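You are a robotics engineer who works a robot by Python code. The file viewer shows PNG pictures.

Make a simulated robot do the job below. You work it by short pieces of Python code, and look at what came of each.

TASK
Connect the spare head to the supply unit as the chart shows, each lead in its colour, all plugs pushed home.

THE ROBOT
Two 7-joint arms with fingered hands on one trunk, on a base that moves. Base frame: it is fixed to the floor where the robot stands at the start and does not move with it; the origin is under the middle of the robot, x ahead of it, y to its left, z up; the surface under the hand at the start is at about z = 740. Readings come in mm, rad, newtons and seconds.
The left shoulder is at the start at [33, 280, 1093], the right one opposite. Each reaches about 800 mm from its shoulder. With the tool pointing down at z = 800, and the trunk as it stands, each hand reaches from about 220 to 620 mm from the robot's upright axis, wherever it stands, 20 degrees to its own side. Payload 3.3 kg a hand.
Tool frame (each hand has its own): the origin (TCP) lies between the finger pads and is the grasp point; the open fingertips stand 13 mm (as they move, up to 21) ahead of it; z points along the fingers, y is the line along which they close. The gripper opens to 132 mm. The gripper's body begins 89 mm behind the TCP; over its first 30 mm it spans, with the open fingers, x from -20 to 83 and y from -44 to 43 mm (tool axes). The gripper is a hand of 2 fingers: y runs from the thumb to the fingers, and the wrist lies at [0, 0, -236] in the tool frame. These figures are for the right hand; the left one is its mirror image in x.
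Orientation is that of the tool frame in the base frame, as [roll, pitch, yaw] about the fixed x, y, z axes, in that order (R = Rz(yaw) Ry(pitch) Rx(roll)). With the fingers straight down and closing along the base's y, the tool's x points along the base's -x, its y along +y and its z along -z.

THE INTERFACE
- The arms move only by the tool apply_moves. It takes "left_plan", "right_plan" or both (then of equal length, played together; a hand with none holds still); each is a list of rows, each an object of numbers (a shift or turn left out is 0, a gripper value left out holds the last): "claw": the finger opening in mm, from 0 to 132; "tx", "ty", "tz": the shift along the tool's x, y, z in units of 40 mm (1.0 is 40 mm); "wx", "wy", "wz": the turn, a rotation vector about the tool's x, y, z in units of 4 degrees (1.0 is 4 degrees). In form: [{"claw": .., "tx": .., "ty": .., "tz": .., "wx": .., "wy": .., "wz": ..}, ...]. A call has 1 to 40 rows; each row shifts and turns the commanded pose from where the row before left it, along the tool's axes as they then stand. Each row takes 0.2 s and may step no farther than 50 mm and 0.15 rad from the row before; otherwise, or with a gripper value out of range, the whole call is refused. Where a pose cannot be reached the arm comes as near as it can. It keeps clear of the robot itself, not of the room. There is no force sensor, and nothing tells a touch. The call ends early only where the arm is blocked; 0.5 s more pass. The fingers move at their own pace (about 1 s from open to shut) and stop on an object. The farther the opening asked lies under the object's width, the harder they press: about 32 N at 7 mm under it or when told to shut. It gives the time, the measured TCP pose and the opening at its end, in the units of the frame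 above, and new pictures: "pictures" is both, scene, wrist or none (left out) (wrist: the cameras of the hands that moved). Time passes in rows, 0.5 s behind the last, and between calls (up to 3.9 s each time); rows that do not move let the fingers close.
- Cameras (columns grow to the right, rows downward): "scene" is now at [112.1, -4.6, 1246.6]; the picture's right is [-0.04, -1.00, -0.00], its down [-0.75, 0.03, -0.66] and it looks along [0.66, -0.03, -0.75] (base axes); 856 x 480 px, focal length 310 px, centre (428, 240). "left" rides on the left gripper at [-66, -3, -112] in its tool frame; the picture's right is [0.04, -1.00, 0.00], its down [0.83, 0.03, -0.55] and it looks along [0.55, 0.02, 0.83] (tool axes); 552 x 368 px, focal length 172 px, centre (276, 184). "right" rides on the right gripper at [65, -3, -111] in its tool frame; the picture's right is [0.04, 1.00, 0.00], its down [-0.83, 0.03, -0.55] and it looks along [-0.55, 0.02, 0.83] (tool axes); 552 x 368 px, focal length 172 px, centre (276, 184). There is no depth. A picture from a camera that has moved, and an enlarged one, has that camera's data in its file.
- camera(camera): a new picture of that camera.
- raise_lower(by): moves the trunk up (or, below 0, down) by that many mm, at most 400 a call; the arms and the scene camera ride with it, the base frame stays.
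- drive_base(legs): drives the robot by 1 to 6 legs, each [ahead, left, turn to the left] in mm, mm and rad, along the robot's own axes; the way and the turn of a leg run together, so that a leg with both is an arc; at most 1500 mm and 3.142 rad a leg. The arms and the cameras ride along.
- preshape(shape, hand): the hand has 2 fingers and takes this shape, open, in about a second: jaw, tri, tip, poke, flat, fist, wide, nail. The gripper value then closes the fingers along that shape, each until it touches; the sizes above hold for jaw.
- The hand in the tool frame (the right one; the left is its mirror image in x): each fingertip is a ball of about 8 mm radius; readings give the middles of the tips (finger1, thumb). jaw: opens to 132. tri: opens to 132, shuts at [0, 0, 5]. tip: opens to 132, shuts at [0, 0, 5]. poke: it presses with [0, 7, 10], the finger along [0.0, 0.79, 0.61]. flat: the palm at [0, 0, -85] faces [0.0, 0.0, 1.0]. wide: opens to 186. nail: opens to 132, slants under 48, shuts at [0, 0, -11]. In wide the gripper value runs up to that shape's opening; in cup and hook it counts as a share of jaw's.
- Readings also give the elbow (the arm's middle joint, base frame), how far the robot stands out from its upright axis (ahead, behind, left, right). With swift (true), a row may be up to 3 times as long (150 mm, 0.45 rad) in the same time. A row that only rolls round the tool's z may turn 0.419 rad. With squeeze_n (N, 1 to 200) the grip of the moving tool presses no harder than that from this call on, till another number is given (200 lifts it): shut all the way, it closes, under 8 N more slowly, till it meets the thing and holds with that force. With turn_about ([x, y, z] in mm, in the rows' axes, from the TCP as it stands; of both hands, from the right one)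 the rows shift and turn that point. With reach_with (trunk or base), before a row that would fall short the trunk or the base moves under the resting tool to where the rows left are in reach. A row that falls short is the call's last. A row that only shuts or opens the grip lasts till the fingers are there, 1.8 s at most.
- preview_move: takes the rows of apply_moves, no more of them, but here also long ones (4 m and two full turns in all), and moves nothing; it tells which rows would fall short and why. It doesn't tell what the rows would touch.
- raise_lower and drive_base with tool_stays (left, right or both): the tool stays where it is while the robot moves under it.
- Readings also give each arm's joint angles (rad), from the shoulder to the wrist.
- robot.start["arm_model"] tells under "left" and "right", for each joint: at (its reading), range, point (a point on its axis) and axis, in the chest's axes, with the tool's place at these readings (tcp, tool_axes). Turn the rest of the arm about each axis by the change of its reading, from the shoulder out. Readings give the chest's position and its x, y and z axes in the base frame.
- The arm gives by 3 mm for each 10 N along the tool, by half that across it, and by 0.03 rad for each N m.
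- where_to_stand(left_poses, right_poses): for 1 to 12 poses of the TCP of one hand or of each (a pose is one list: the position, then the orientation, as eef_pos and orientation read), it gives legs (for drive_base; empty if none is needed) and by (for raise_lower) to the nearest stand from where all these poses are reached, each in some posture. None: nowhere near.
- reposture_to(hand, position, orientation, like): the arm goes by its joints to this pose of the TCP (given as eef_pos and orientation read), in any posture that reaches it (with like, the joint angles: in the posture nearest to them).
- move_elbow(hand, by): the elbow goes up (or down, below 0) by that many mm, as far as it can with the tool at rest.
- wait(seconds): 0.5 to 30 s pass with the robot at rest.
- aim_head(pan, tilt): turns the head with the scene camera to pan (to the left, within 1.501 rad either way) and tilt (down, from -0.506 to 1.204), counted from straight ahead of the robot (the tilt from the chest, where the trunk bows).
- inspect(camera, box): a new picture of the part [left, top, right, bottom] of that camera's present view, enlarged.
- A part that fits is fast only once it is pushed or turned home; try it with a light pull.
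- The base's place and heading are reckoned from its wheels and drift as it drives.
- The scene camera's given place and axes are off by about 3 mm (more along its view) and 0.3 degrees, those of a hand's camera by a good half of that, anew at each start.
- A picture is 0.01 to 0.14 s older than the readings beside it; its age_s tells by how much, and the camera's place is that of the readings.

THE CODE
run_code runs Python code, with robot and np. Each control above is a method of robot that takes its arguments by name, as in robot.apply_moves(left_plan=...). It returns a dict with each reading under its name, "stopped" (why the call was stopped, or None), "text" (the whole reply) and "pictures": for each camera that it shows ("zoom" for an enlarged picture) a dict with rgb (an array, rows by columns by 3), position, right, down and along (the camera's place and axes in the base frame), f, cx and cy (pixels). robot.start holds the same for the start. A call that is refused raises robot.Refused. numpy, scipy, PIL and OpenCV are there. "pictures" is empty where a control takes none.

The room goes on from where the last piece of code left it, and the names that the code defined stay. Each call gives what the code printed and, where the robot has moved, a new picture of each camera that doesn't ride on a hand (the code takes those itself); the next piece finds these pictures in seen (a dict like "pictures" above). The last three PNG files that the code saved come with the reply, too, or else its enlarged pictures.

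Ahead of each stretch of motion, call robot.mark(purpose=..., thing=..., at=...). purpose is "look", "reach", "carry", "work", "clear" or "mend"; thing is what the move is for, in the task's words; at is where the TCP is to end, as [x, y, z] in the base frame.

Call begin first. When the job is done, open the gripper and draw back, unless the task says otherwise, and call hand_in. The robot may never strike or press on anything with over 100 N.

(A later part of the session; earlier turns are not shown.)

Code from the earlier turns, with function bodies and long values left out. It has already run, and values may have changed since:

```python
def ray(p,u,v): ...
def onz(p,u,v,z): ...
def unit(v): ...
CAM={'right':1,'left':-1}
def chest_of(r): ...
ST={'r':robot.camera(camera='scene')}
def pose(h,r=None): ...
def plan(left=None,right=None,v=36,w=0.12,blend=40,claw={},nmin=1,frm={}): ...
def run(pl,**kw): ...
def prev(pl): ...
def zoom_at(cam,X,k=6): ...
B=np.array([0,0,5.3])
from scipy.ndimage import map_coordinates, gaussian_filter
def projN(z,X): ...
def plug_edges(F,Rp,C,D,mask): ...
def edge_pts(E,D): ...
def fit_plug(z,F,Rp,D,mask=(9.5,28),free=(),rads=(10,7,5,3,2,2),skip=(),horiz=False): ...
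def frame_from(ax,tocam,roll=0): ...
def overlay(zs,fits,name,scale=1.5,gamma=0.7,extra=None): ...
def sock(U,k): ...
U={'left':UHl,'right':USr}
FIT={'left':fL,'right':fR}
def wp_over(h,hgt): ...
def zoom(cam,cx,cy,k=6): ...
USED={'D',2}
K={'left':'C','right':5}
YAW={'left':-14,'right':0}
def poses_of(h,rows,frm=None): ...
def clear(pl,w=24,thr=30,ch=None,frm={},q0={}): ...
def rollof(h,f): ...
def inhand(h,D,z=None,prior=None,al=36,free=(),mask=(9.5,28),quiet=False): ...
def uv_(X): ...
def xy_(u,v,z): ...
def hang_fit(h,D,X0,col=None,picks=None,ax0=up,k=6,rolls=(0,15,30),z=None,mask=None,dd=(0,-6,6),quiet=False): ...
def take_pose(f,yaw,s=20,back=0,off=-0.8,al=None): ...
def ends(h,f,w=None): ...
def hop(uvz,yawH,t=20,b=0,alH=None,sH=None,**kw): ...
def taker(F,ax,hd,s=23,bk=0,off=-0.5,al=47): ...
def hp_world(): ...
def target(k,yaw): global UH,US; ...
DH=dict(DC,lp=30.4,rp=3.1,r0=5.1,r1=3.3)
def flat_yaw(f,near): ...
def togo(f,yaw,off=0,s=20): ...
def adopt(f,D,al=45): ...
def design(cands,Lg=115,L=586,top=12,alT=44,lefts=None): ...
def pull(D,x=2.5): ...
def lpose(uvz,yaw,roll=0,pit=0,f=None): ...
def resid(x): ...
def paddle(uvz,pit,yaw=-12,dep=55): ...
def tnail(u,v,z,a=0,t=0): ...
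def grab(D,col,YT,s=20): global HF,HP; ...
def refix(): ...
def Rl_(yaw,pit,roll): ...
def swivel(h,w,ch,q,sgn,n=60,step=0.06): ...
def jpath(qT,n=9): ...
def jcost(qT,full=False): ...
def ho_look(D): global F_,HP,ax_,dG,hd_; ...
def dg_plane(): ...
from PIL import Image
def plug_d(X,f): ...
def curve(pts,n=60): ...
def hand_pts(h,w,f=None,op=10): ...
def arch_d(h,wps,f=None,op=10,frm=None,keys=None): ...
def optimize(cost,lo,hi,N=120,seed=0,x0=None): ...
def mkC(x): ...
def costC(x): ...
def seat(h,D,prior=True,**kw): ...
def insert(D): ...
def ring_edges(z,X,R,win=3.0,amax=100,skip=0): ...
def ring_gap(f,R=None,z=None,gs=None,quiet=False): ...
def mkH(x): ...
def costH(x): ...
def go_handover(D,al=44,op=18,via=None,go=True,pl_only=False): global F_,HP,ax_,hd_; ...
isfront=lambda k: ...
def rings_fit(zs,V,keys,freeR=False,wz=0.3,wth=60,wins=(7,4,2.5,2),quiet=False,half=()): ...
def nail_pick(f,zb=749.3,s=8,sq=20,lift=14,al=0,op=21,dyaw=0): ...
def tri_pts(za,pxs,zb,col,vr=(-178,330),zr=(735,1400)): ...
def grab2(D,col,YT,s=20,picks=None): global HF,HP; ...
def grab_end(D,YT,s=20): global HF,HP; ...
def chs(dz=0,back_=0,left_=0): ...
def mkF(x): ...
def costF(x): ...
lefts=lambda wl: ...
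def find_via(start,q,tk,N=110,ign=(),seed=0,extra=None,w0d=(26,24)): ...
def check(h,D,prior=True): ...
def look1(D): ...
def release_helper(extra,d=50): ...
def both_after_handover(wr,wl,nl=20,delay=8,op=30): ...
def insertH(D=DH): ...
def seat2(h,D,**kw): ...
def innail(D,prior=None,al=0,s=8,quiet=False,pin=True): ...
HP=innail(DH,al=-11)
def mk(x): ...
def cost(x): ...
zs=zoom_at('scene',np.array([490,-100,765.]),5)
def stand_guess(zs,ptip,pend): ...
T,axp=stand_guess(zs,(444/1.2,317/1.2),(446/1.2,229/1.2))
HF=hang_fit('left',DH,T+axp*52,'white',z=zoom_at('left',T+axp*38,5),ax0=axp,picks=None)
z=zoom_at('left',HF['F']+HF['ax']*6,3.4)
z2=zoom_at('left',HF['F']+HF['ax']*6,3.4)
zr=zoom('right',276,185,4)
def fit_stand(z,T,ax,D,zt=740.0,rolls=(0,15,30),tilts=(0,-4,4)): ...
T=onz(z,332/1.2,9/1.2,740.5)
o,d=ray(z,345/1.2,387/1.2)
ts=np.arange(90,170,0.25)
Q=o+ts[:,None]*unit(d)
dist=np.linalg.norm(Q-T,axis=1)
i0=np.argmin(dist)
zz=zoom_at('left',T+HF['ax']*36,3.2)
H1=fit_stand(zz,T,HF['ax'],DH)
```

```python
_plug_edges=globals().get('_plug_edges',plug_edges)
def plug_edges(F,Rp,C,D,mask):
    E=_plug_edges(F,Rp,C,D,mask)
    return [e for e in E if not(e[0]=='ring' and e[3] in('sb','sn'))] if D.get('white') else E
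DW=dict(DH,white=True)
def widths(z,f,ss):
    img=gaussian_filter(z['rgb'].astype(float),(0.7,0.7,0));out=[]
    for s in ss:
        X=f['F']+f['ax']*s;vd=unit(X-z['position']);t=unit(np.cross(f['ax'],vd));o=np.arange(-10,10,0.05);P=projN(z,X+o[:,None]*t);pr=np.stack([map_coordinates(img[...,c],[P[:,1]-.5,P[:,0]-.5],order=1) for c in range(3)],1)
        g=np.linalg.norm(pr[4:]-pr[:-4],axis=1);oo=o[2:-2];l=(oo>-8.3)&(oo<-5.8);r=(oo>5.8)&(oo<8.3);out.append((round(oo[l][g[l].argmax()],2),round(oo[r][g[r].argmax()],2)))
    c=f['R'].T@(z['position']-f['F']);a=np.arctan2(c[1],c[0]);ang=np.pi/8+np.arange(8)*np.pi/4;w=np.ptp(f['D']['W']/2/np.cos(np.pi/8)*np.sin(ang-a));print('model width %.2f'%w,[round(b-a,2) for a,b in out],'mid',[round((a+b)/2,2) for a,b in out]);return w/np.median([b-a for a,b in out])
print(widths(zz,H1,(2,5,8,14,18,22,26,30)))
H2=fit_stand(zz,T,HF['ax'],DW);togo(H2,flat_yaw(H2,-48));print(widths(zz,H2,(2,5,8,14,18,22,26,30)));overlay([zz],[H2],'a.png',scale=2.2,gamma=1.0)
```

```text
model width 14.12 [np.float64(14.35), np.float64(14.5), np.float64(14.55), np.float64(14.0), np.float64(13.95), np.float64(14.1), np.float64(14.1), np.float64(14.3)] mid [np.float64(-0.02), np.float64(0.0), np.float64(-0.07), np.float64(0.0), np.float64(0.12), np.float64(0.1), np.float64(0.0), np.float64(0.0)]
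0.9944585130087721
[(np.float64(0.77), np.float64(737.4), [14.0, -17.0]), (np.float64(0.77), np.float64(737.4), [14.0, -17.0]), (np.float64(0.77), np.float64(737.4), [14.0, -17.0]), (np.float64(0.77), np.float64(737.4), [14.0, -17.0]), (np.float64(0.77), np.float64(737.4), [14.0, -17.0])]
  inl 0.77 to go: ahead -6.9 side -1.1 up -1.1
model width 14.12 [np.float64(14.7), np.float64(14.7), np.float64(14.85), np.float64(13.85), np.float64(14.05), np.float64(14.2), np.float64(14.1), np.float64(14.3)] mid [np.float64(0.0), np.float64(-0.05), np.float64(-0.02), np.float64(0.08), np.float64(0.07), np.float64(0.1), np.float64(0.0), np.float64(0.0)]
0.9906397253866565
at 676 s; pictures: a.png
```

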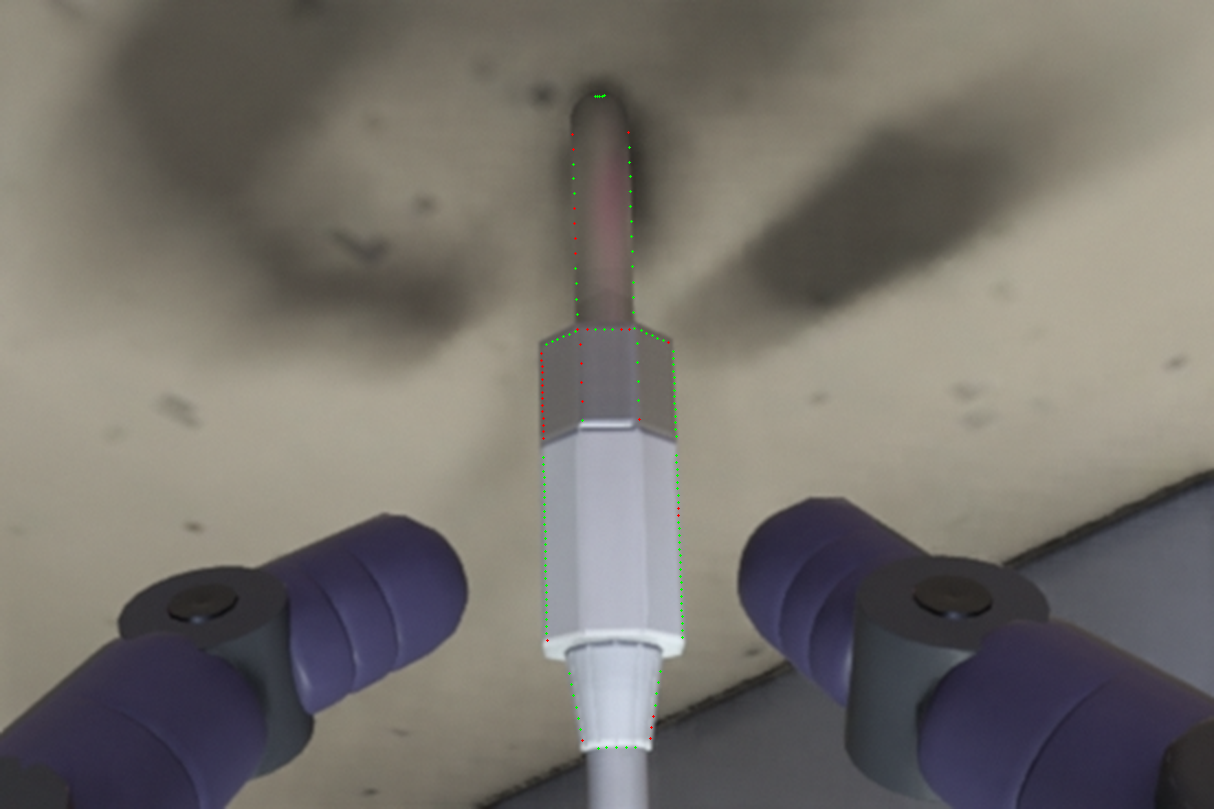

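```python
_edge_pts=globals().get('_edge_pts',edge_pts)
def edge_pts(E,D):
    P,T=_edge_pts(E,D)
    if D.get('white'):
        P=P.copy()
        for i,e in enumerate(E):
            if (e[0]=='oct' and e[3]>D['sn']) or e[0]=='cone':
                r=np.hypot(*P[i,:2]);P[i,:2]*=(r-D.get('dw',0.27))/r
    return P,T
H2=fit_stand(zz,T,HF['ax'],DW);togo(H2,flat_yaw(H2,-48));print(widths(zz,H2,(2,5,8,14,18,22,26,30)));overlay([zz],[H2],'a.png',scale=2.2,gamma=1.0)
```

```text
[(np.float64(0.83), np.float64(738.3), [12.0, -15.0]), (np.float64(0.83), np.float64(738.3), [12.0, -15.0]), (np.float64(0.83), np.float64(738.3), [12.0, -15.0]), (np.float64(0.83), np.float64(738.3), [12.0, -15.0]), (np.float64(0.83), np.float64(738.3), [12.0, -15.0])]
  inl 0.83 to go: ahead -10.1 side -1.1 up 0.6
model width 14.03 [np.float64(14.25), np.float64(14.4), np.float64(14.35), np.float64(13.7), np.float64(13.65), np.float64(13.8), np.float64(13.7), np.float64(13.85)] mid [np.float64(-0.03), np.float64(0.0), np.float64(-0.08), np.float64(0.0), np.float64(0.08), np.float64(0.1), np.float64(0.0), np.float64(-0.02)]
1.0149919845032507
at 676 s; pictures: a.png
```

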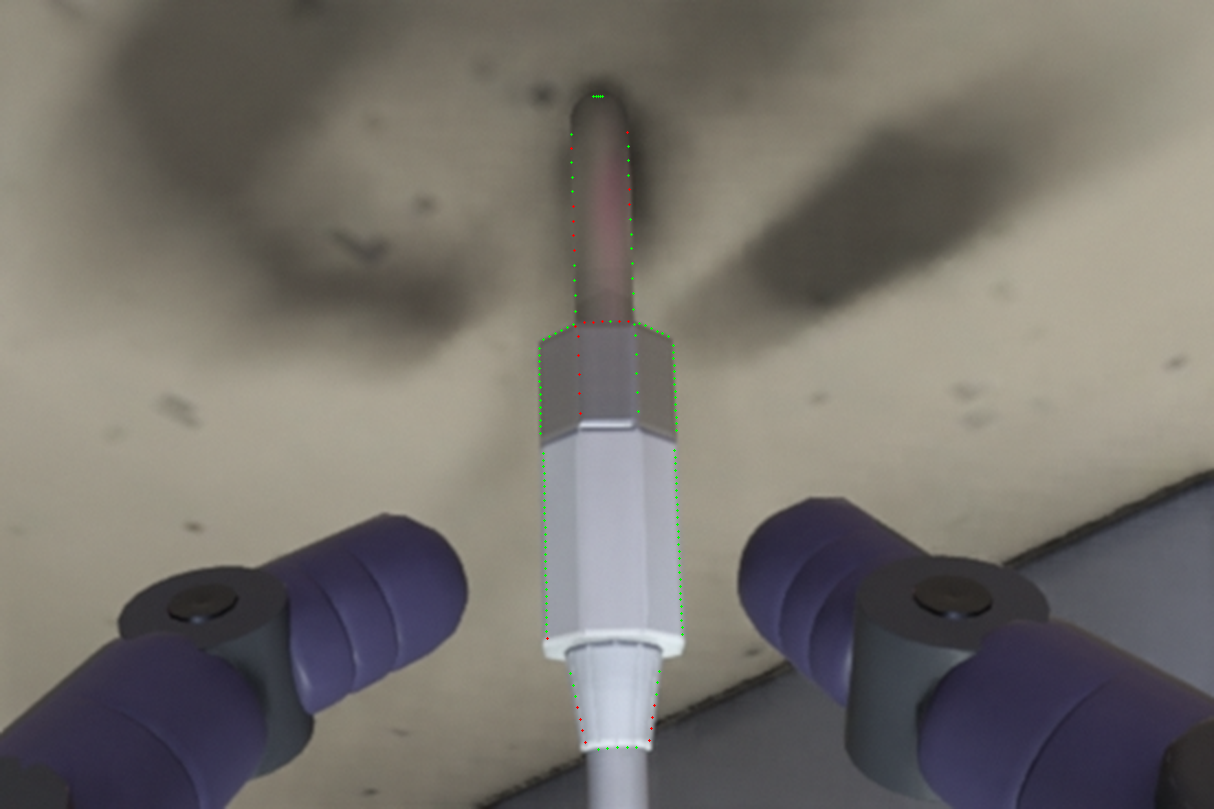

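```python
def edge_pts(E,D):
    P,T=_edge_pts(E,D)
    if D.get('white'):
        P=P.copy()
        for i,e in enumerate(E):
            if (e[0]=='oct' and e[3]>D['sn']) or e[0]=='cone':
                r=np.hypot(*P[i,:2]);P[i,:2]*=(r-(0.27 if e[0]=='oct' else 0.12))/r
    return P,T
YT=flat_yaw(H2,-48);w=take_pose(H2,YT,off=1.2);run(plan(left=[w],v=6,w=0.08))
zz=zoom_at('left',H2['tip']+H2['ax']*36,3.2);HF=fit_stand(zz,H2['tip'],H2['ax'],DW,tilts=(0,),rolls=(0,20));w,e=togo(HF,YT,off=1.2)
if abs(e[0])<1.4 and abs(e[1])<3 and abs(e[2])<3 and HF['inl']>0.7:
    run({'left_plan':[{'claw':0},{},{}]});adopt(HF,DW);HP=innail(DW,prior=HP);overlay([FIT['left']['z'],HP['z']],[FIT['left'],HP],'a.png',scale=1.4,gamma=1)
else: overlay([zz],[HF],'a.png',scale=2,gamma=1)
```

```text
left [499.1, -74.5, 792.7] [-3.126, -0.447, -0.862] w 30.5 q [0.87, 0.43, -1.98, 1.47, -0.24, -0.68, 0.08] elb [449.2, 189.1, 1194.5]
right [547.0, -251.8, 1363.2] [-2.477, 0.001, -1.36] w 7.7 q [2.34, 0.19, -1.65, 1.69, -1.19, 0.17, -0.44] elb [247.8, -459.4, 1582.2]
t 676.9 base [123.8, -94.3, -0.308] chest [126.4, -98.6, 1379.7] stopped None
["left joints allow a turn about the tool's z of: [3.491, -4.887]"]
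[(np.float64(0.88), np.float64(740.3), [13.0, -16.0]), (np.float64(0.88), np.float64(741.1), [13.0, -16.0])]
  inl 0.88 to go: ahead -0.5 side -0.2 up -0.2
left [499.3, -74.4, 792.5] [-3.126, -0.445, -0.862] w 11.4 q [0.87, 0.43, -1.98, 1.47, -0.24, -0.68, 0.08] elb [449.2, 189.1, 1194.5]
right [546.9, -251.8, 1363.2] [-2.477, 0.001, -1.362] w 7.6 q [2.34, 0.19, -1.65, 1.69, -1.19, 0.17, -0.44] elb [247.8, -459.4, 1582.2]
t 678.7 base [123.8, -94.3, -0.308] chest [126.4, -98.7, 1379.7] stopped None
["left joints allow a turn about the tool's z of: [3.491, -4.887]"]
left tip_t [-35.    -0.77  39.86] alpha 45.9 side -1.2 s 18.8 off -1.1 roll -2 inl 0.80 rms 0.28 
[[-0.3, 11.4, 3.7], [0.3, -12.0, 2.7]]
helper F_t [  3.61  -0.79 -12.02] alpha -44.8 side -0.0 s 3.3 off 1.8 roll 5 inl 0.65 depth fix -11.0
at 679 s; pictures: scene, a.png
```

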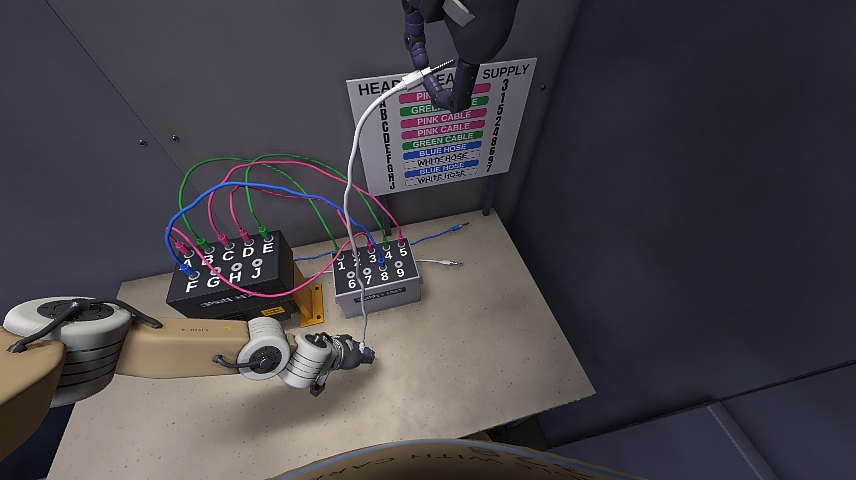

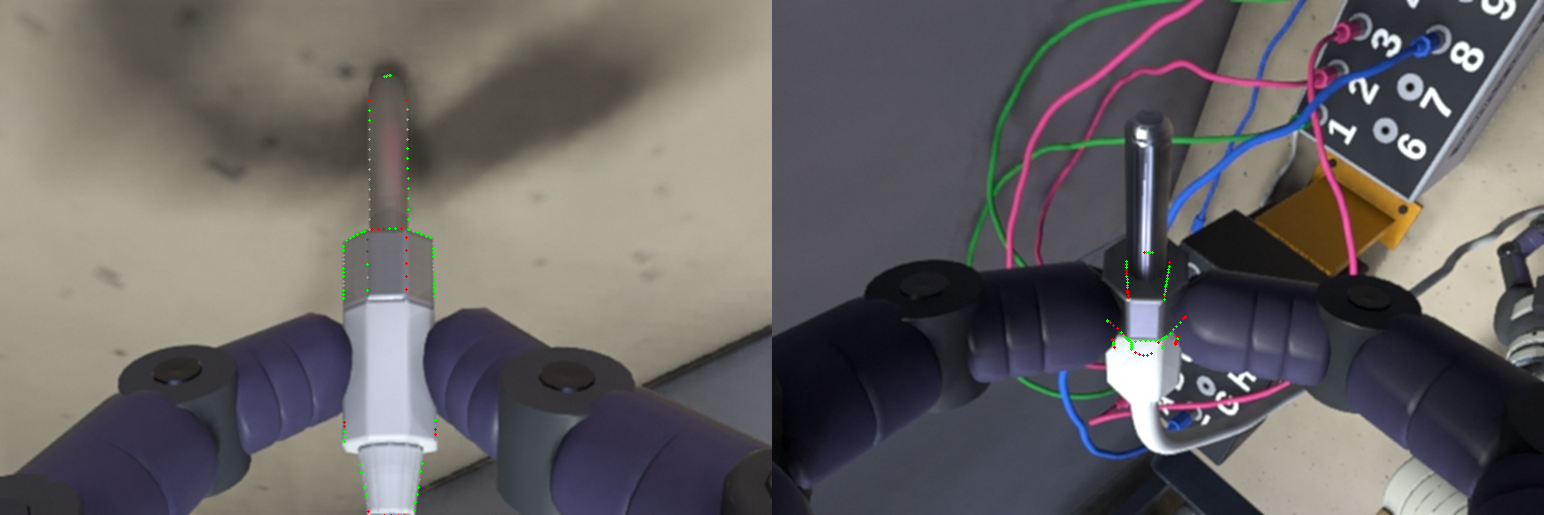

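```python
def refit_helper(al=-20,Ft=(9.5,-0.6,-11.8),D=DH):
    a=np.radians(al);n=np.array([np.cos(a),0,np.sin(a)]);c=np.array([np.sin(a),0,-np.cos(a)]);return innail(D,prior=dict(Ft=np.array(Ft),Rt=frame_from(-n,c,0),al=al))
HP=refit_helper();overlay([HP['z']],[HP],'a.png',scale=2,gamma=1)
target('J',-12);print(U['left']);ch=chest_of(ST['r']);wl=wp_over('left',13);w5=wp_over('left',-32)
def mkF(x): return [lpose(x[0:3],x[3],0,x[4]),lpose(x[5:8],x[8],0,x[9]),lpose(x[10:13],x[13],0,x[14]),wl]
xF=optimize(costF,[0,150,880,-55,4, -100,100,1000,-50,4, -145,62,1015,-30,0],[80,240,980,-20,18, 0,180,1070,-10,18, -110,100,1050,-8,10],N=110)
lefts=lambda wl:mkF(xF)
cands=[((u,v,zz),yh,t,b) for u in (160,185) for v in (85,) for zz in (1270,1295) for yh in (48,) for t in (40,50) for b in (18,26)]
out=design(cands,Lg=150,lefts=lefts,top=10)
```

```text
helper F_t [  9.97  -0.94 -11.41] alpha -21.1 side -0.5 s 9.5 off 3.2 roll 1 inl 0.65 depth fix -1.700000000000033
{'o': array([747.62, 205.11, 990.48]), 'th': np.float64(-0.09725684726693447), 'P': 40.49}
[0.0, 190.6, 920.7, -55.0, 6.4, -68.8, 110.1, 1022.3, -26.8, 4.0, -130.6, 70.1, 1015.0, -30.0, 2.4] (np.float64(0.31), 51, 'plugE', array([ 1.29,  0.99, -1.86,  1.99, -0.49, -0.94,  0.64]), 16, 15, 426)
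12 reachable
((160, 85, 1295), 48, 50, 18) R 0.81/47 L 0.81/196 mid [-144.  -29. 1253.] [ -12.  -65. 1346.] tq 7 tw -76 maxd 534 n 17
((160, 85, 1270), 48, 50, 18) R 0.81/47 L 0.83/190 mid [-144.  -36. 1247.] [  -6.  -71. 1328.] tq 6 tw -70 maxd 532 n 17
((160, 85, 1295), 48, 50, 26) R 0.82/45 L 0.77/192 mid [-136.  -36. 1248.] [  -2.  -75. 1337.] tq 7 tw -81 maxd 536 n 18
((160, 85, 1270), 48, 50, 26) R 0.82/44 L 0.79/186 mid [-137.  -42. 1242.] [   3.  -81. 1320.] tq 7 tw -74 maxd 534 n 18
((185, 85, 1295), 48, 50, 18) R 0.80/33 L 0.84/194 mid [-127.  -28. 1252.] [  10.  -61. 1342.] tq 7 tw -78 maxd 534 n 17
((160, 85, 1270), 48, 40, 26) R 0.87/32 L 0.70/187 mid [-128.  -33. 1249.] [   9.  -71. 1335.] tq 8 tw -82 maxd 537 n 19
((160, 85, 1270), 48, 40, 18) R 0.87/32 L 0.74/192 mid [-137.  -24. 1256.] [  -2.  -58. 1346.] tq 7 tw -77 maxd 535 n 18
((185, 85, 1295), 48, 50, 26) R 0.81/32 L 0.74/191 mid [-120.  -33. 1247.] [  19.  -70. 1334.] tq 8 tw -83 maxd 536 n 18
((185, 85, 1270), 48, 50, 18) R 0.83/32 L 0.84/188 mid [-128.  -34. 1247.] [  15.  -67. 1325.] tq 7 tw -71 maxd 532 n 17
((160, 85, 1295), 48, 40, 18) R 0.88/30 L 0.73/200 mid [-136.  -18. 1260.] [  -8.  -51. 1362.] tq 8 tw -82 maxd 536 n 18
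at 679 s; pictures: a.png
```

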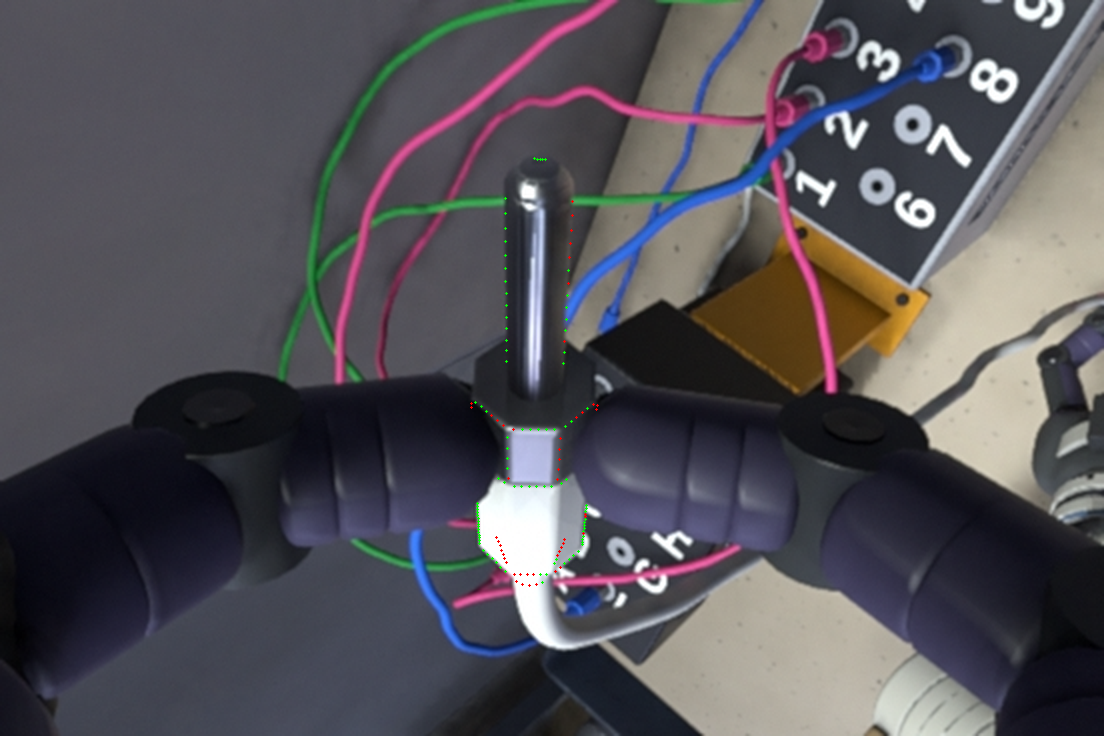

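```python
YAW['left']=-22;wl=wp_over('left',13);w5=wp_over('left',-32);xF[8]=-38;xF[3]=-48;xF[13]=-27;print(costF(xF))
ha_,hb_=hop((160,85,1292),48,49,18,alT=44)
pl=plan(left=mkF(xF),right=[ha_],v=27,w=0.08,blend=50)
clear(pl,w=10,thr=50);r=prev(pl);PL=poses_of('left',pl['left_plan']);PR=poses_of('right',pl['right_plan'])
dd=[int(np.linalg.norm(ends('left',FIT['left'],a)[0]-ends('right',HP,b)[0])) for a,b in zip(PL,PR)];print(dd)
if 'short' not in r['text'] and max(dd[1:])<550:
    robot.mark(purpose='carry',thing='white hose plug to head socket J',at=wl[0].tolist());run(pl);d=look1(DW)
```

```text
(np.float64(103.17431064631957), np.float64(0.33), 51, 'plugE', array([ 1.23,  1.09, -1.81,  1.98, -0.32, -0.76,  0.31]), 17, 15, 426)
left margin 0.33 {'table': (47.5, 0, 8), 'plugE': (47.0, 20, 8), 'plugD': (40.4, 20, 0)} end q [1.36, 1.13, -1.77, 2.08, -0.56, -0.75, 0.49] elb [ 443.  359. 1342.]
right margin 0.29 {'rwall': (46.6, 20, 23)} end q [1.6, 0.41, -1.38, 1.51, -0.68, 0.06, 0.22] elb [ 294. -541. 1394.]
{'left_plan': 21, 'right_plan': 21} every row is in reach
left fingertips at the last pose, as now bent (base frame): [[669.0, 61.0, 1053.0], [677.0, 82.0, 1053.0]]
right fingertips at the last pose, as now bent (base frame): [[618.0, -220.0, 1300.0], [634.0, -238.0, 1295.0]]
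[559, 543, 520, 498, 476, 454, 432, 411, 392, 375, 360, 348, 337, 328, 323, 325, 332, 344, 358, 367, 372]
left [669.1, 73.1, 1054.4] [3.107, -0.775, -0.364] w 11.4 q [1.36, 1.15, -1.79, 2.1, -0.52, -0.76, 0.46] elb [437.3, 361.4, 1344.5]
right [632.0, -221.3, 1292.4] [2.719, 1.047, -2.768] w 7.6 q [1.6, 0.42, -1.37, 1.54, -0.68, 0.04, 0.22] elb [291.0, -546.3, 1396.2]
t 684.6 base [123.8, -94.3, -0.308] chest [127.7, -98.9, 1381.9] stopped None
["left joints allow a turn about the tool's z of: [3.665, -2.618]", "right joints allow a turn about the tool's z of: [3.316, -3.84]"]
left tip_t [-29.    -0.52  43.57] alpha 56.3 side -0.9 s 17.5 off -2.9 roll -1 inl 0.72 rms 0.31 
holes ['G', 'H', 'J'] o [745.55 207.65 988.8 ] th -5.43 rms 0.051
   by holes [ 6.41 -3.65 14.18]
rings [('C', 61), ('D', 61), ('E', 45), ('G', 45), ('H', 61), ('J', 61), ('C', 37), ('D', 61), ('E', 45), ('H', 61), ('J', 61)] o [746.15 207.32 988.4 ] th -5.72 Rfront 10.39 med 0.25
   by rings [ 6.48 -3.69 14.59]
left tip minus hole [ 7.07 -3.95 14.11] tilt deg [-9.65  4.46]
at 685 s; pictures: scene, a.png
```

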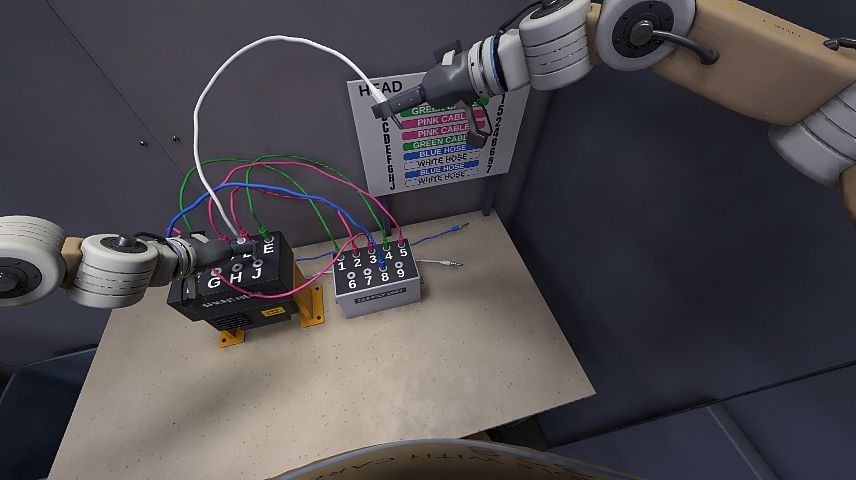

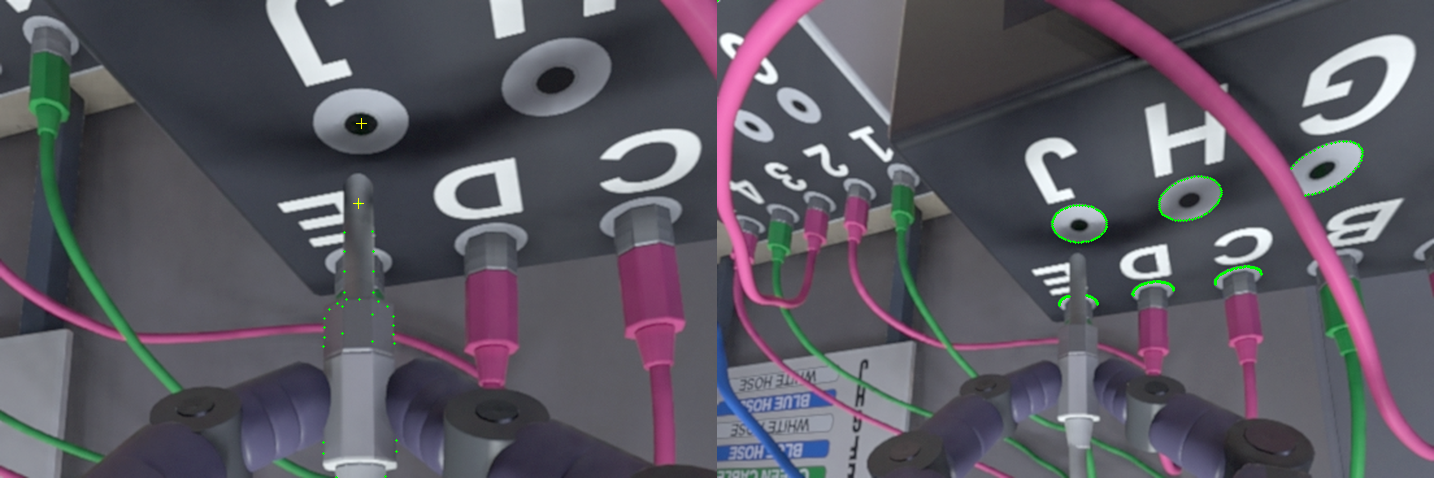

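```python
def mkprior(tipt,al,side,roll=0,lp=30.4):
    a=np.radians(al);n=unit(np.array([np.cos(a)*CAM['left'],np.sin(np.radians(side)),np.sin(a)]));c=np.array([np.sin(a)*CAM['left'],0,-np.cos(a)])
    return dict(Ft=np.array(tipt)-n*lp,Rt=frame_from(-n,c,roll),al=al)
def finish_fit(f,z,quiet=False):
    p,R=pose('left');h='left';f['z']=z;f['Ft']=R.T@(f['F']-p);f['Rt']=R.T@f['R'];f['tipt']=R.T@(f['tip']-p);f['axt']=R.T@f['ax']
    at=-f['axt'];f['al']=np.degrees(np.arctan2(at[2],at[0]*CAM[h]));f['side']=np.degrees(np.arcsin(at[1]));a=np.radians(f['al']);c=R@np.array([np.sin(a)*CAM[h],0,-np.cos(a)])
    d=(p+R@B)-f['F'];f['s']=d@f['ax'];f['off']=(d-f['s']*f['ax'])@c
    if not quiet:print('tip_t',f['tipt'],'alpha %.1f side %.1f s %.1f off %.1f roll %.0f inl %.2f rms %.2f'%(f['al'],f['side'],f['s'],f['off'],rollof(h,f),f['inl'],f['rms']))
    return f
p,R=pose('left');pr_=mkprior((-35,-0.77,39.86),45.9,-1.2);z=zoom('left',276,152,3.6)
F0=p+R@pr_['Ft'];R0=R@pr_['Rt'];ov0=dict(uv=projN(z,F0+edge_pts(plug_edges(F0,R0,z['position'],DH,(9.5,28)),DH)[0]@R0.T),ok=[True]*999)
f1=finish_fit(fit_plug(z,F0,R0,DW,mask=(9.5,28),rads=(3,2,1.5)),z);f2=finish_fit(fit_plug(z,F0,R0,DH,mask=(9.5,28),rads=(3,2,1.5)),z)
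overlay([z,z,z],[ov0,f1,f2],'a.png',scale=1.6,gamma=0.8)
im=Image.open('a.png');w=im.width//3;o=Image.new('RGB',(3*360,im.height))
for i in range(3):o.paste(im.crop((i*w+w//2-180,0,i*w+w//2+180,im.height)),(i*360,0))
o.resize((int(o.width*1.5),int(o.height*1.5)),Image.LANCZOS).save('a.png')
```

```text
tip_t [-36.23  -0.9   38.03] alpha 44.4 side -1.4 s 18.4 off -1.9 roll -3 inl 0.69 rms 0.31
tip_t [-35.66  -0.82  39.22] alpha 44.9 side -1.3 s 18.8 off -1.2 roll -2 inl 0.68 rms 0.32
at 685 s; pictures: a.png
```

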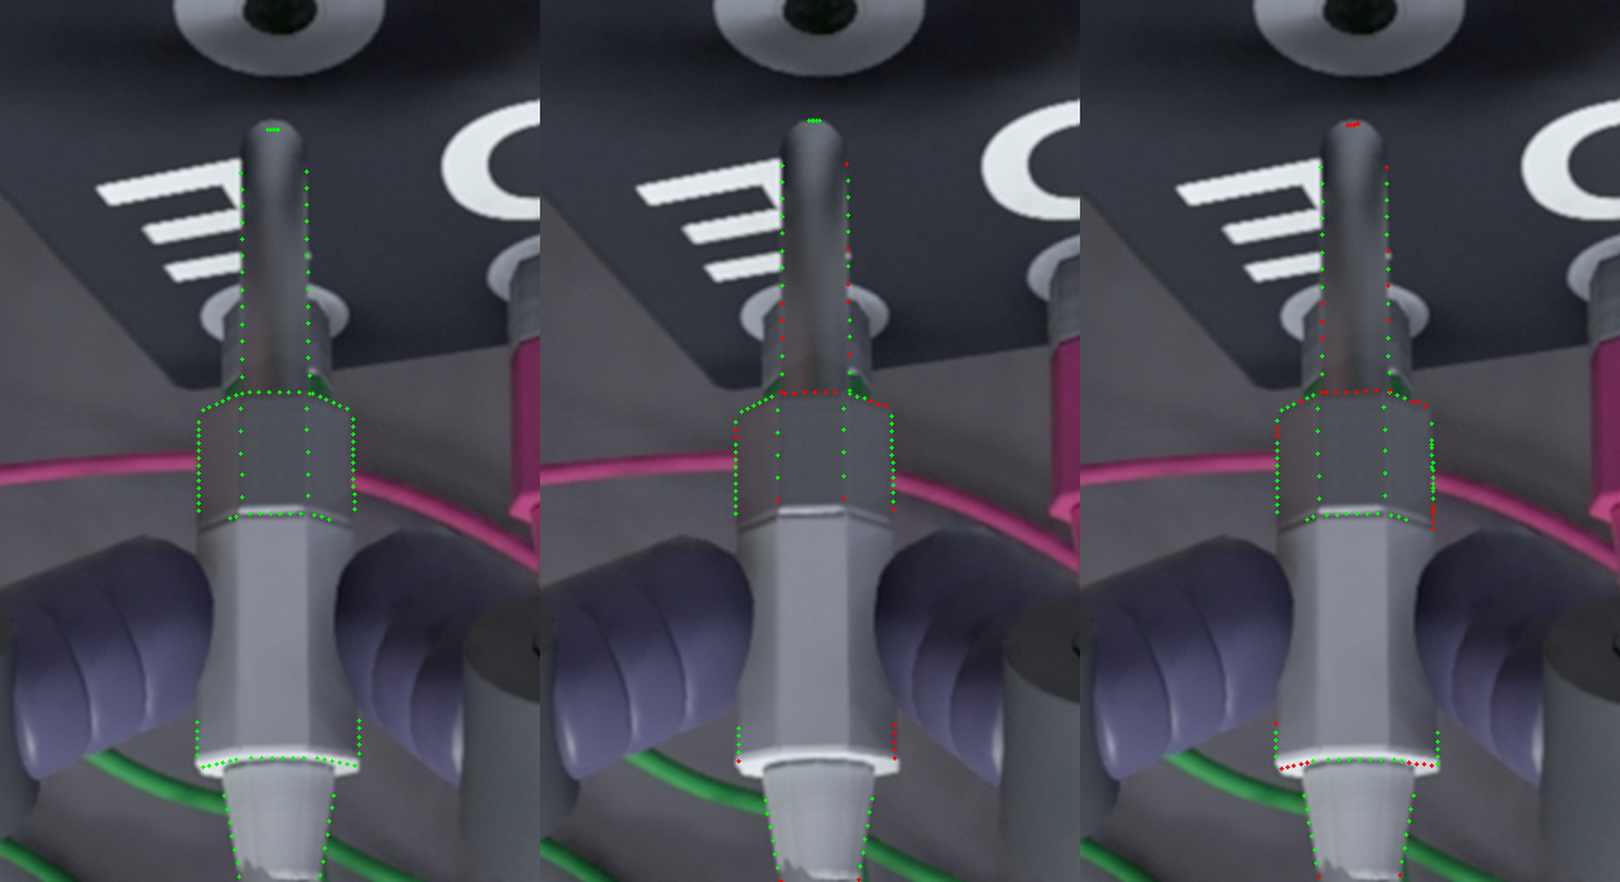

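```python
plug_edges=_plug_edges
_inhand=globals().get('_inhand',inhand)
def inhand(h,D,z=None,prior=None,al=36,free=(),mask=(9.5,28),quiet=False):
    if not(D.get('white') and prior is not None): return _inhand(h,D,z=z,prior=prior,al=al,free=free,mask=mask,quiet=quiet)
    p,R=pose(h);z=zoom(h,276,156,3.4);out=[]
    for rads in ((3,2,1.5),(5,3,2,1.5)):
        f=finish_fit(fit_plug(z,p+R@prior['Ft'],R@prior['Rt'],D,mask=mask,rads=rads),z,True);out.append(f)
    f=max(out,key=lambda f:f['inl']-0.3*f['rms']-0.02*abs(f['al']-prior['al'])-0.03*np.linalg.norm(f['Ft']-prior['Ft']));return finish_fit(f,z,quiet)
FIT['left']=f2;d=look1(DW)
```

```text
tip_t [-36.06  -0.94  39.21] alpha 43.9 side -1.5 s 19.1 off -0.6 roll -2 inl 0.67 rms 0.35
holes ['G', 'H', 'J'] o [745.59 207.67 988.8 ] th -5.42 rms 0.052
   by holes [-1.01 -0.23 12.35]
rings [('C', 61), ('D', 61), ('E', 45), ('G', 45), ('H', 61), ('J', 61), ('C', 40), ('D', 61), ('E', 45), ('H', 61), ('J', 61)] o [746.17 207.31 988.41] th -5.73 Rfront 10.39 med 0.25
   by rings [-0.87 -0.27 12.74]
left tip minus hole [-0.29 -0.52 12.25] tilt deg [ 1.52 -0.75]
at 685 s; pictures: a.png
```

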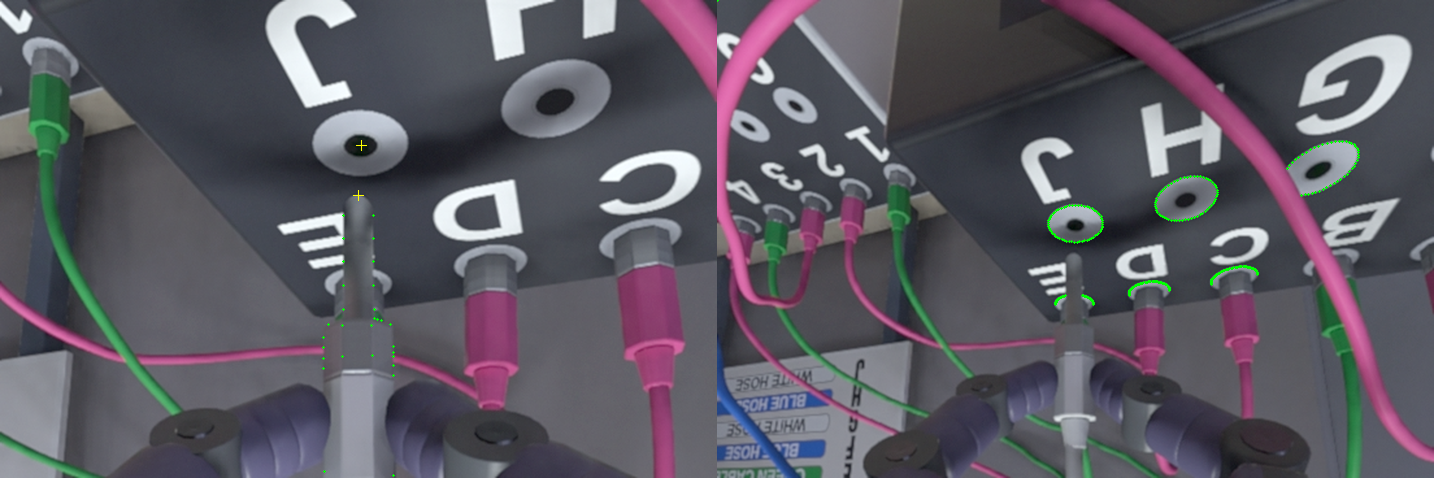

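```python
def seat2(h,D,**kw):
    f=dict(FIT[h]);p,R=pose(h);F0,R0=p+R@f['Ft'],R@f['Rt']
    if D['lp']>15:
        z=zoom_at(h,F0+R0[:,2]*11,4.4);out=[finish_fit(fit_plug(z,F0,R0,D,mask=(9.5,28),skip=('pin','tip'),rads=rads),z,True) for rads in ((4,3,2,1.5),(7,4,3,2,2))]
        f=max(out,key=lambda g:g['inl']-0.3*g['rms']-0.01*abs(g['al']-f['al']));z=zoom_at(h,f['F']+f['ax']*2,4.4)
    else: f=inhand(h,D,prior=FIT[h],quiet=True);z=f['z']
    FIT[h]=f;g,f['ring'],Xr=ring_gap(f,z=z);f['zr']=z;d=f['F']-sock(U[h],K[h])
    print('  gap %.2f s %.1f inl %.2f'%(g,f['s'],f['inl']),'tilt',np.degrees(f['ax'][:2]),'ring minus model',Xr-sock(U[h],K[h]),'tcp',pose(h)[0]);return g,d
ok=insertH(DW)
```

```text
left [670.2, 72.8, 1023.9] [3.103, -0.808, -0.359] w 11.5 q [1.23, 1.13, -1.83, 2.04, -0.25, -0.78, 0.26] elb [433.5, 360.2, 1324.3]
right [631.7, -221.3, 1292.5] [2.721, 1.047, -2.768] w 7.6 q [1.6, 0.42, -1.37, 1.54, -0.68, 0.05, 0.22] elb [290.6, -547.0, 1393.1]
t 686.7 base [123.8, -94.3, -0.308] chest [126.7, -97.2, 1380.4] stopped None
["left joints allow a turn about the tool's z of: [3.491, -2.793]"]
  ring: gap 13.07 R 10.30 side 0.01 n 61 rms 0.25
  gap 13.07 s 18.2 inl 0.79 tilt [-3.99  0.94] ring minus model [ 3.14 -1.42  0.04] tcp [ 670.2   72.8 1023.9]
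left [668.5, 74.2, 1010.3] [3.101, -0.814, -0.357] w 12.2 q [1.18, 1.12, -1.84, 2.0, -0.16, -0.77, 0.21] elb [433.4, 356.6, 1317.2]
right [630.2, -221.8, 1292.8] [2.721, 1.047, -2.768] w 7.6 q [1.6, 0.42, -1.37, 1.53, -0.68, 0.05, 0.22] elb [290.6, -547.0, 1393.1]
t 688.2 base [123.8, -94.3, -0.308] chest [123.9, -99.4, 1381.6] stopped None
["left joints allow a turn about the tool's z of: [3.491, -2.967]"]
  ring: gap 0.88 R 10.21 side -0.10 n 61 rms 0.25
  gap 0.88 s 17.0 inl 0.69 tilt [-6.91  2.39] ring minus model [ 0.51  0.23 -0.38] tcp [ 668.5   74.2 1010.3]
  preload 6.8
NOT YET
at 688 s; pictures: scene, a.png
```

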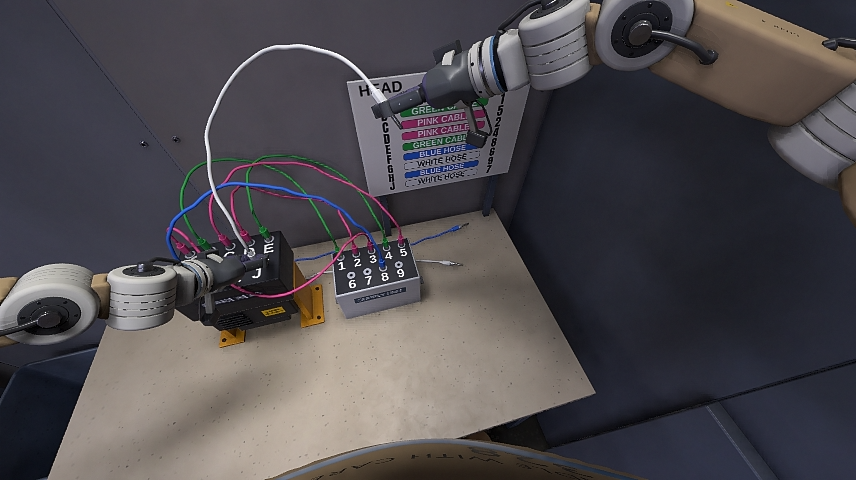

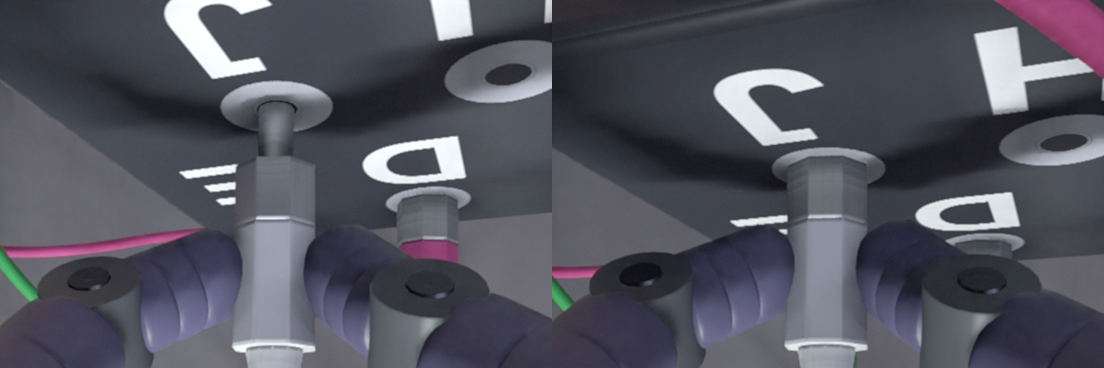

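```python
_seat2=seat2
def seat2(h,D,**kw):
    g,d=_seat2(h,D,**kw);f=FIT[h];c=unit((f['zr']['position']-f['F'])*[1,1,0]);ge=g-6.95*(f['ax']@c);print('  near edge %.2f'%ge);return (ge if D['lp']>15 and g<3 else g),d
zA=zoom_at('left',FIT['left']['F'],6)
g,d=pull(DW,3.8);zB=zoom_at('left',FIT['left']['F'],6);overlay([zA,zB],[None,None],'a.png',scale=1.4)
```

```text
left [669.6, 72.8, 1012.7] [3.106, -0.799, -0.362] w 11.8 q [1.2, 1.12, -1.83, 2.01, -0.21, -0.78, 0.23] elb [431.1, 359.3, 1318.3]
right [632.7, -220.7, 1292.5] [2.72, 1.045, -2.768] w 7.6 q [1.6, 0.42, -1.37, 1.54, -0.68, 0.05, 0.22] elb [290.6, -547.0, 1393.1]
t 688.9 base [123.8, -94.3, -0.308] chest [129.2, -98.7, 1381.0] stopped None
["left joints allow a turn about the tool's z of: [3.491, -2.793]"]
  ring: gap 0.35 R 10.12 side -0.09 n 61 rms 0.25
  gap 0.35 s 18.1 inl 0.76 tilt [-2.31  0.37] ring minus model [ 0.72 -0.68  1.56] tcp [ 669.6   72.8 1012.7]
  near edge 0.07
  pull 1.4
at 689 s; pictures: scene, a.png
```

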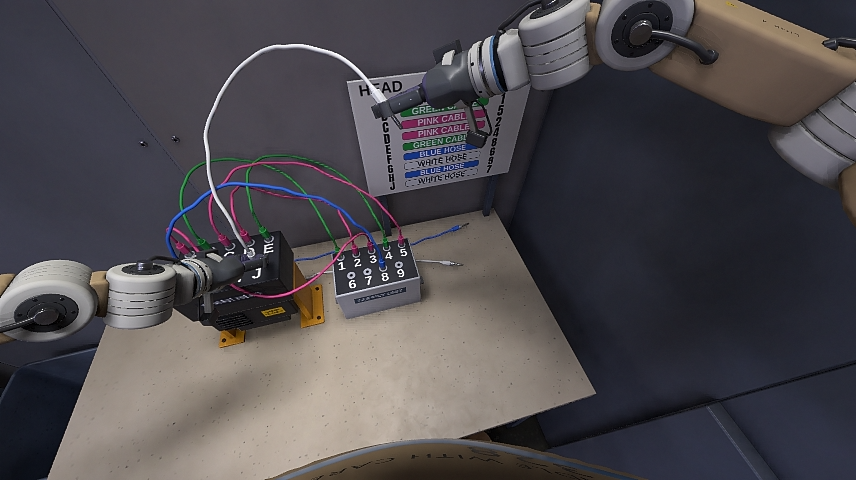

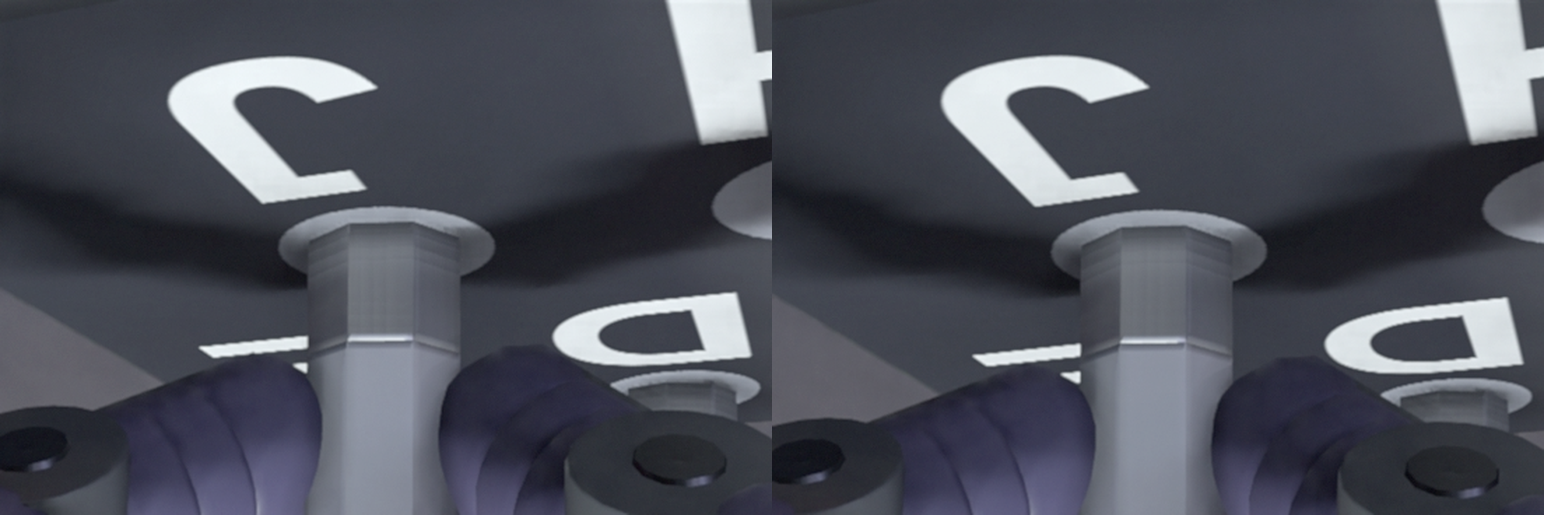

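```python
USED.add('J');HP=innail(DH,prior=HP);F_,ax_,hd_=hp_world()
tk=[taker(F_,ax_,hd_,bk=85,s=55,al=44),taker(F_,ax_,hd_,bk=20,s=35,al=44),taker(F_,ax_,hd_,al=44)]
via=find_via(pose('left'),np.array(ST['r']['left_joint angles']),tk,N=110,ign=('plugJ',))
zs=zoom_at('scene',xy_(-60,30,1200),1.5);zr=zoom('right',276,184,1.0);overlay([HP['z'],zs,zr],[HP,None,None],'a.png',scale=1.0);print([uv_(v[0]).round() for v in via+tk])
```

```text
helper F_t [  9.8   -0.81 -11.32] alpha -19.5 side -0.8 s 9.4 off 3.0 roll -1 inl 0.71 depth fix -4.900000000000022
[-82.7, 99.5, 1087.7, -45.0, 50.9, -7.9, 5.2, 116.5, 1161.1, -46.9, 50.0, -11.0] (np.float64(0.32), 69, 'head', array([ 1.77,  0.51, -1.43,  1.43, -0.9 ,  0.31,  1.07]), 529, 1.06, 0)
[array([-156.,   89., 1037.]), array([ -83.,  100., 1088.]), array([   5.,  117., 1161.]), array([  74.,  114., 1345.]), array([ 125.,   78., 1319.]), array([ 144.,   70., 1307.])]
at 689 s; pictures: a.png
```

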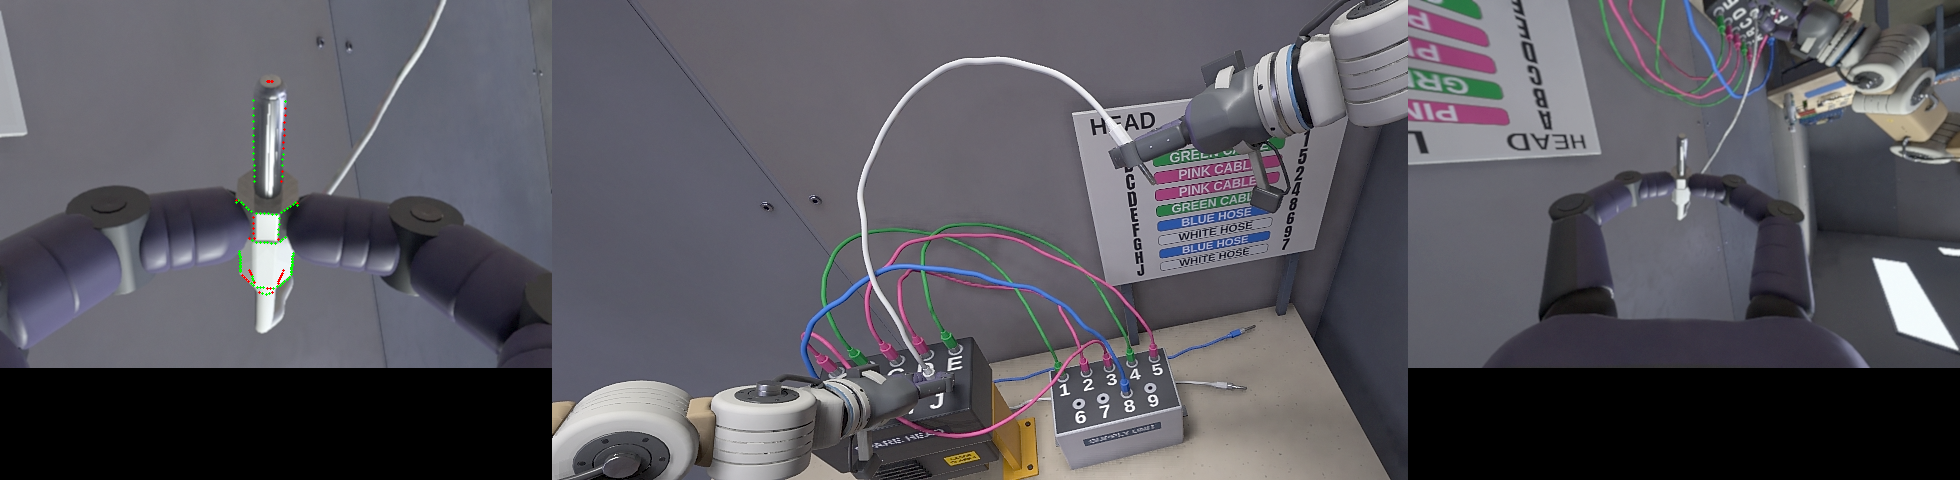

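```python
go_handover(DH,via=via,op=19)
```

```text
helper F_t [  9.83  -0.81 -11.37] alpha -19.5 side -0.8 s 9.4 off 2.9 roll -1 inl 0.71 depth fix -5.000000000000021
{'left_plan': 17} every row is in reach
left fingertips at the last pose, as now bent (base frame): [[626.0, -207.0, 1328.0], [635.0, -193.0, 1312.0]]
left margin 0.32 {'head': (9.8, 0, 0), 'plugE': (46.7, 0, 8), 'plugC': (49.3, 0, 2), 'plugJ': (1.2, 0, 0), 'plugD': (36.6, 0, 0)} end q [1.8, 0.57, -1.42, 1.5, -0.92, 0.32, 1.09] elb [ 513.  214. 1443.]
[319, 322, 315, 286, 256, 224, 192, 161, 130, 104, 84, 63, 48, 38, 21, 10, 11, 8]
{'left_plan': 15} every row is in reach
left fingertips at the last pose, as now bent (base frame): [[632.0, -226.0, 1316.0], [641.0, -212.0, 1300.0]]
left [630.5, -198.0, 1323.7] [2.267, -0.355, -0.22] w 27.8 q [1.83, 0.59, -1.44, 1.52, -0.9, 0.34, 1.12] elb [503.7, 215.0, 1445.6]
right [631.8, -221.5, 1291.8] [2.718, 1.045, -2.766] w 7.6 q [1.6, 0.42, -1.37, 1.54, -0.69, 0.05, 0.23] elb [292.7, -546.8, 1393.3]
t 693.8 base [123.8, -94.3, -0.308] chest [128.0, -100.0, 1377.9] stopped None
["left joints allow a turn about the tool's z of: [4.538, -2.094]"]
helper F_t [  9.91  -0.81 -11.34] alpha -19.6 side -0.8 s 9.5 off 3.0 roll -1 inl 0.69 depth fix -4.500000000000023
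dG [3.82 1.91 1.88] (np.float64(102.50476889764575), 7, 22)
at 694 s; pictures: scene, a.png
```

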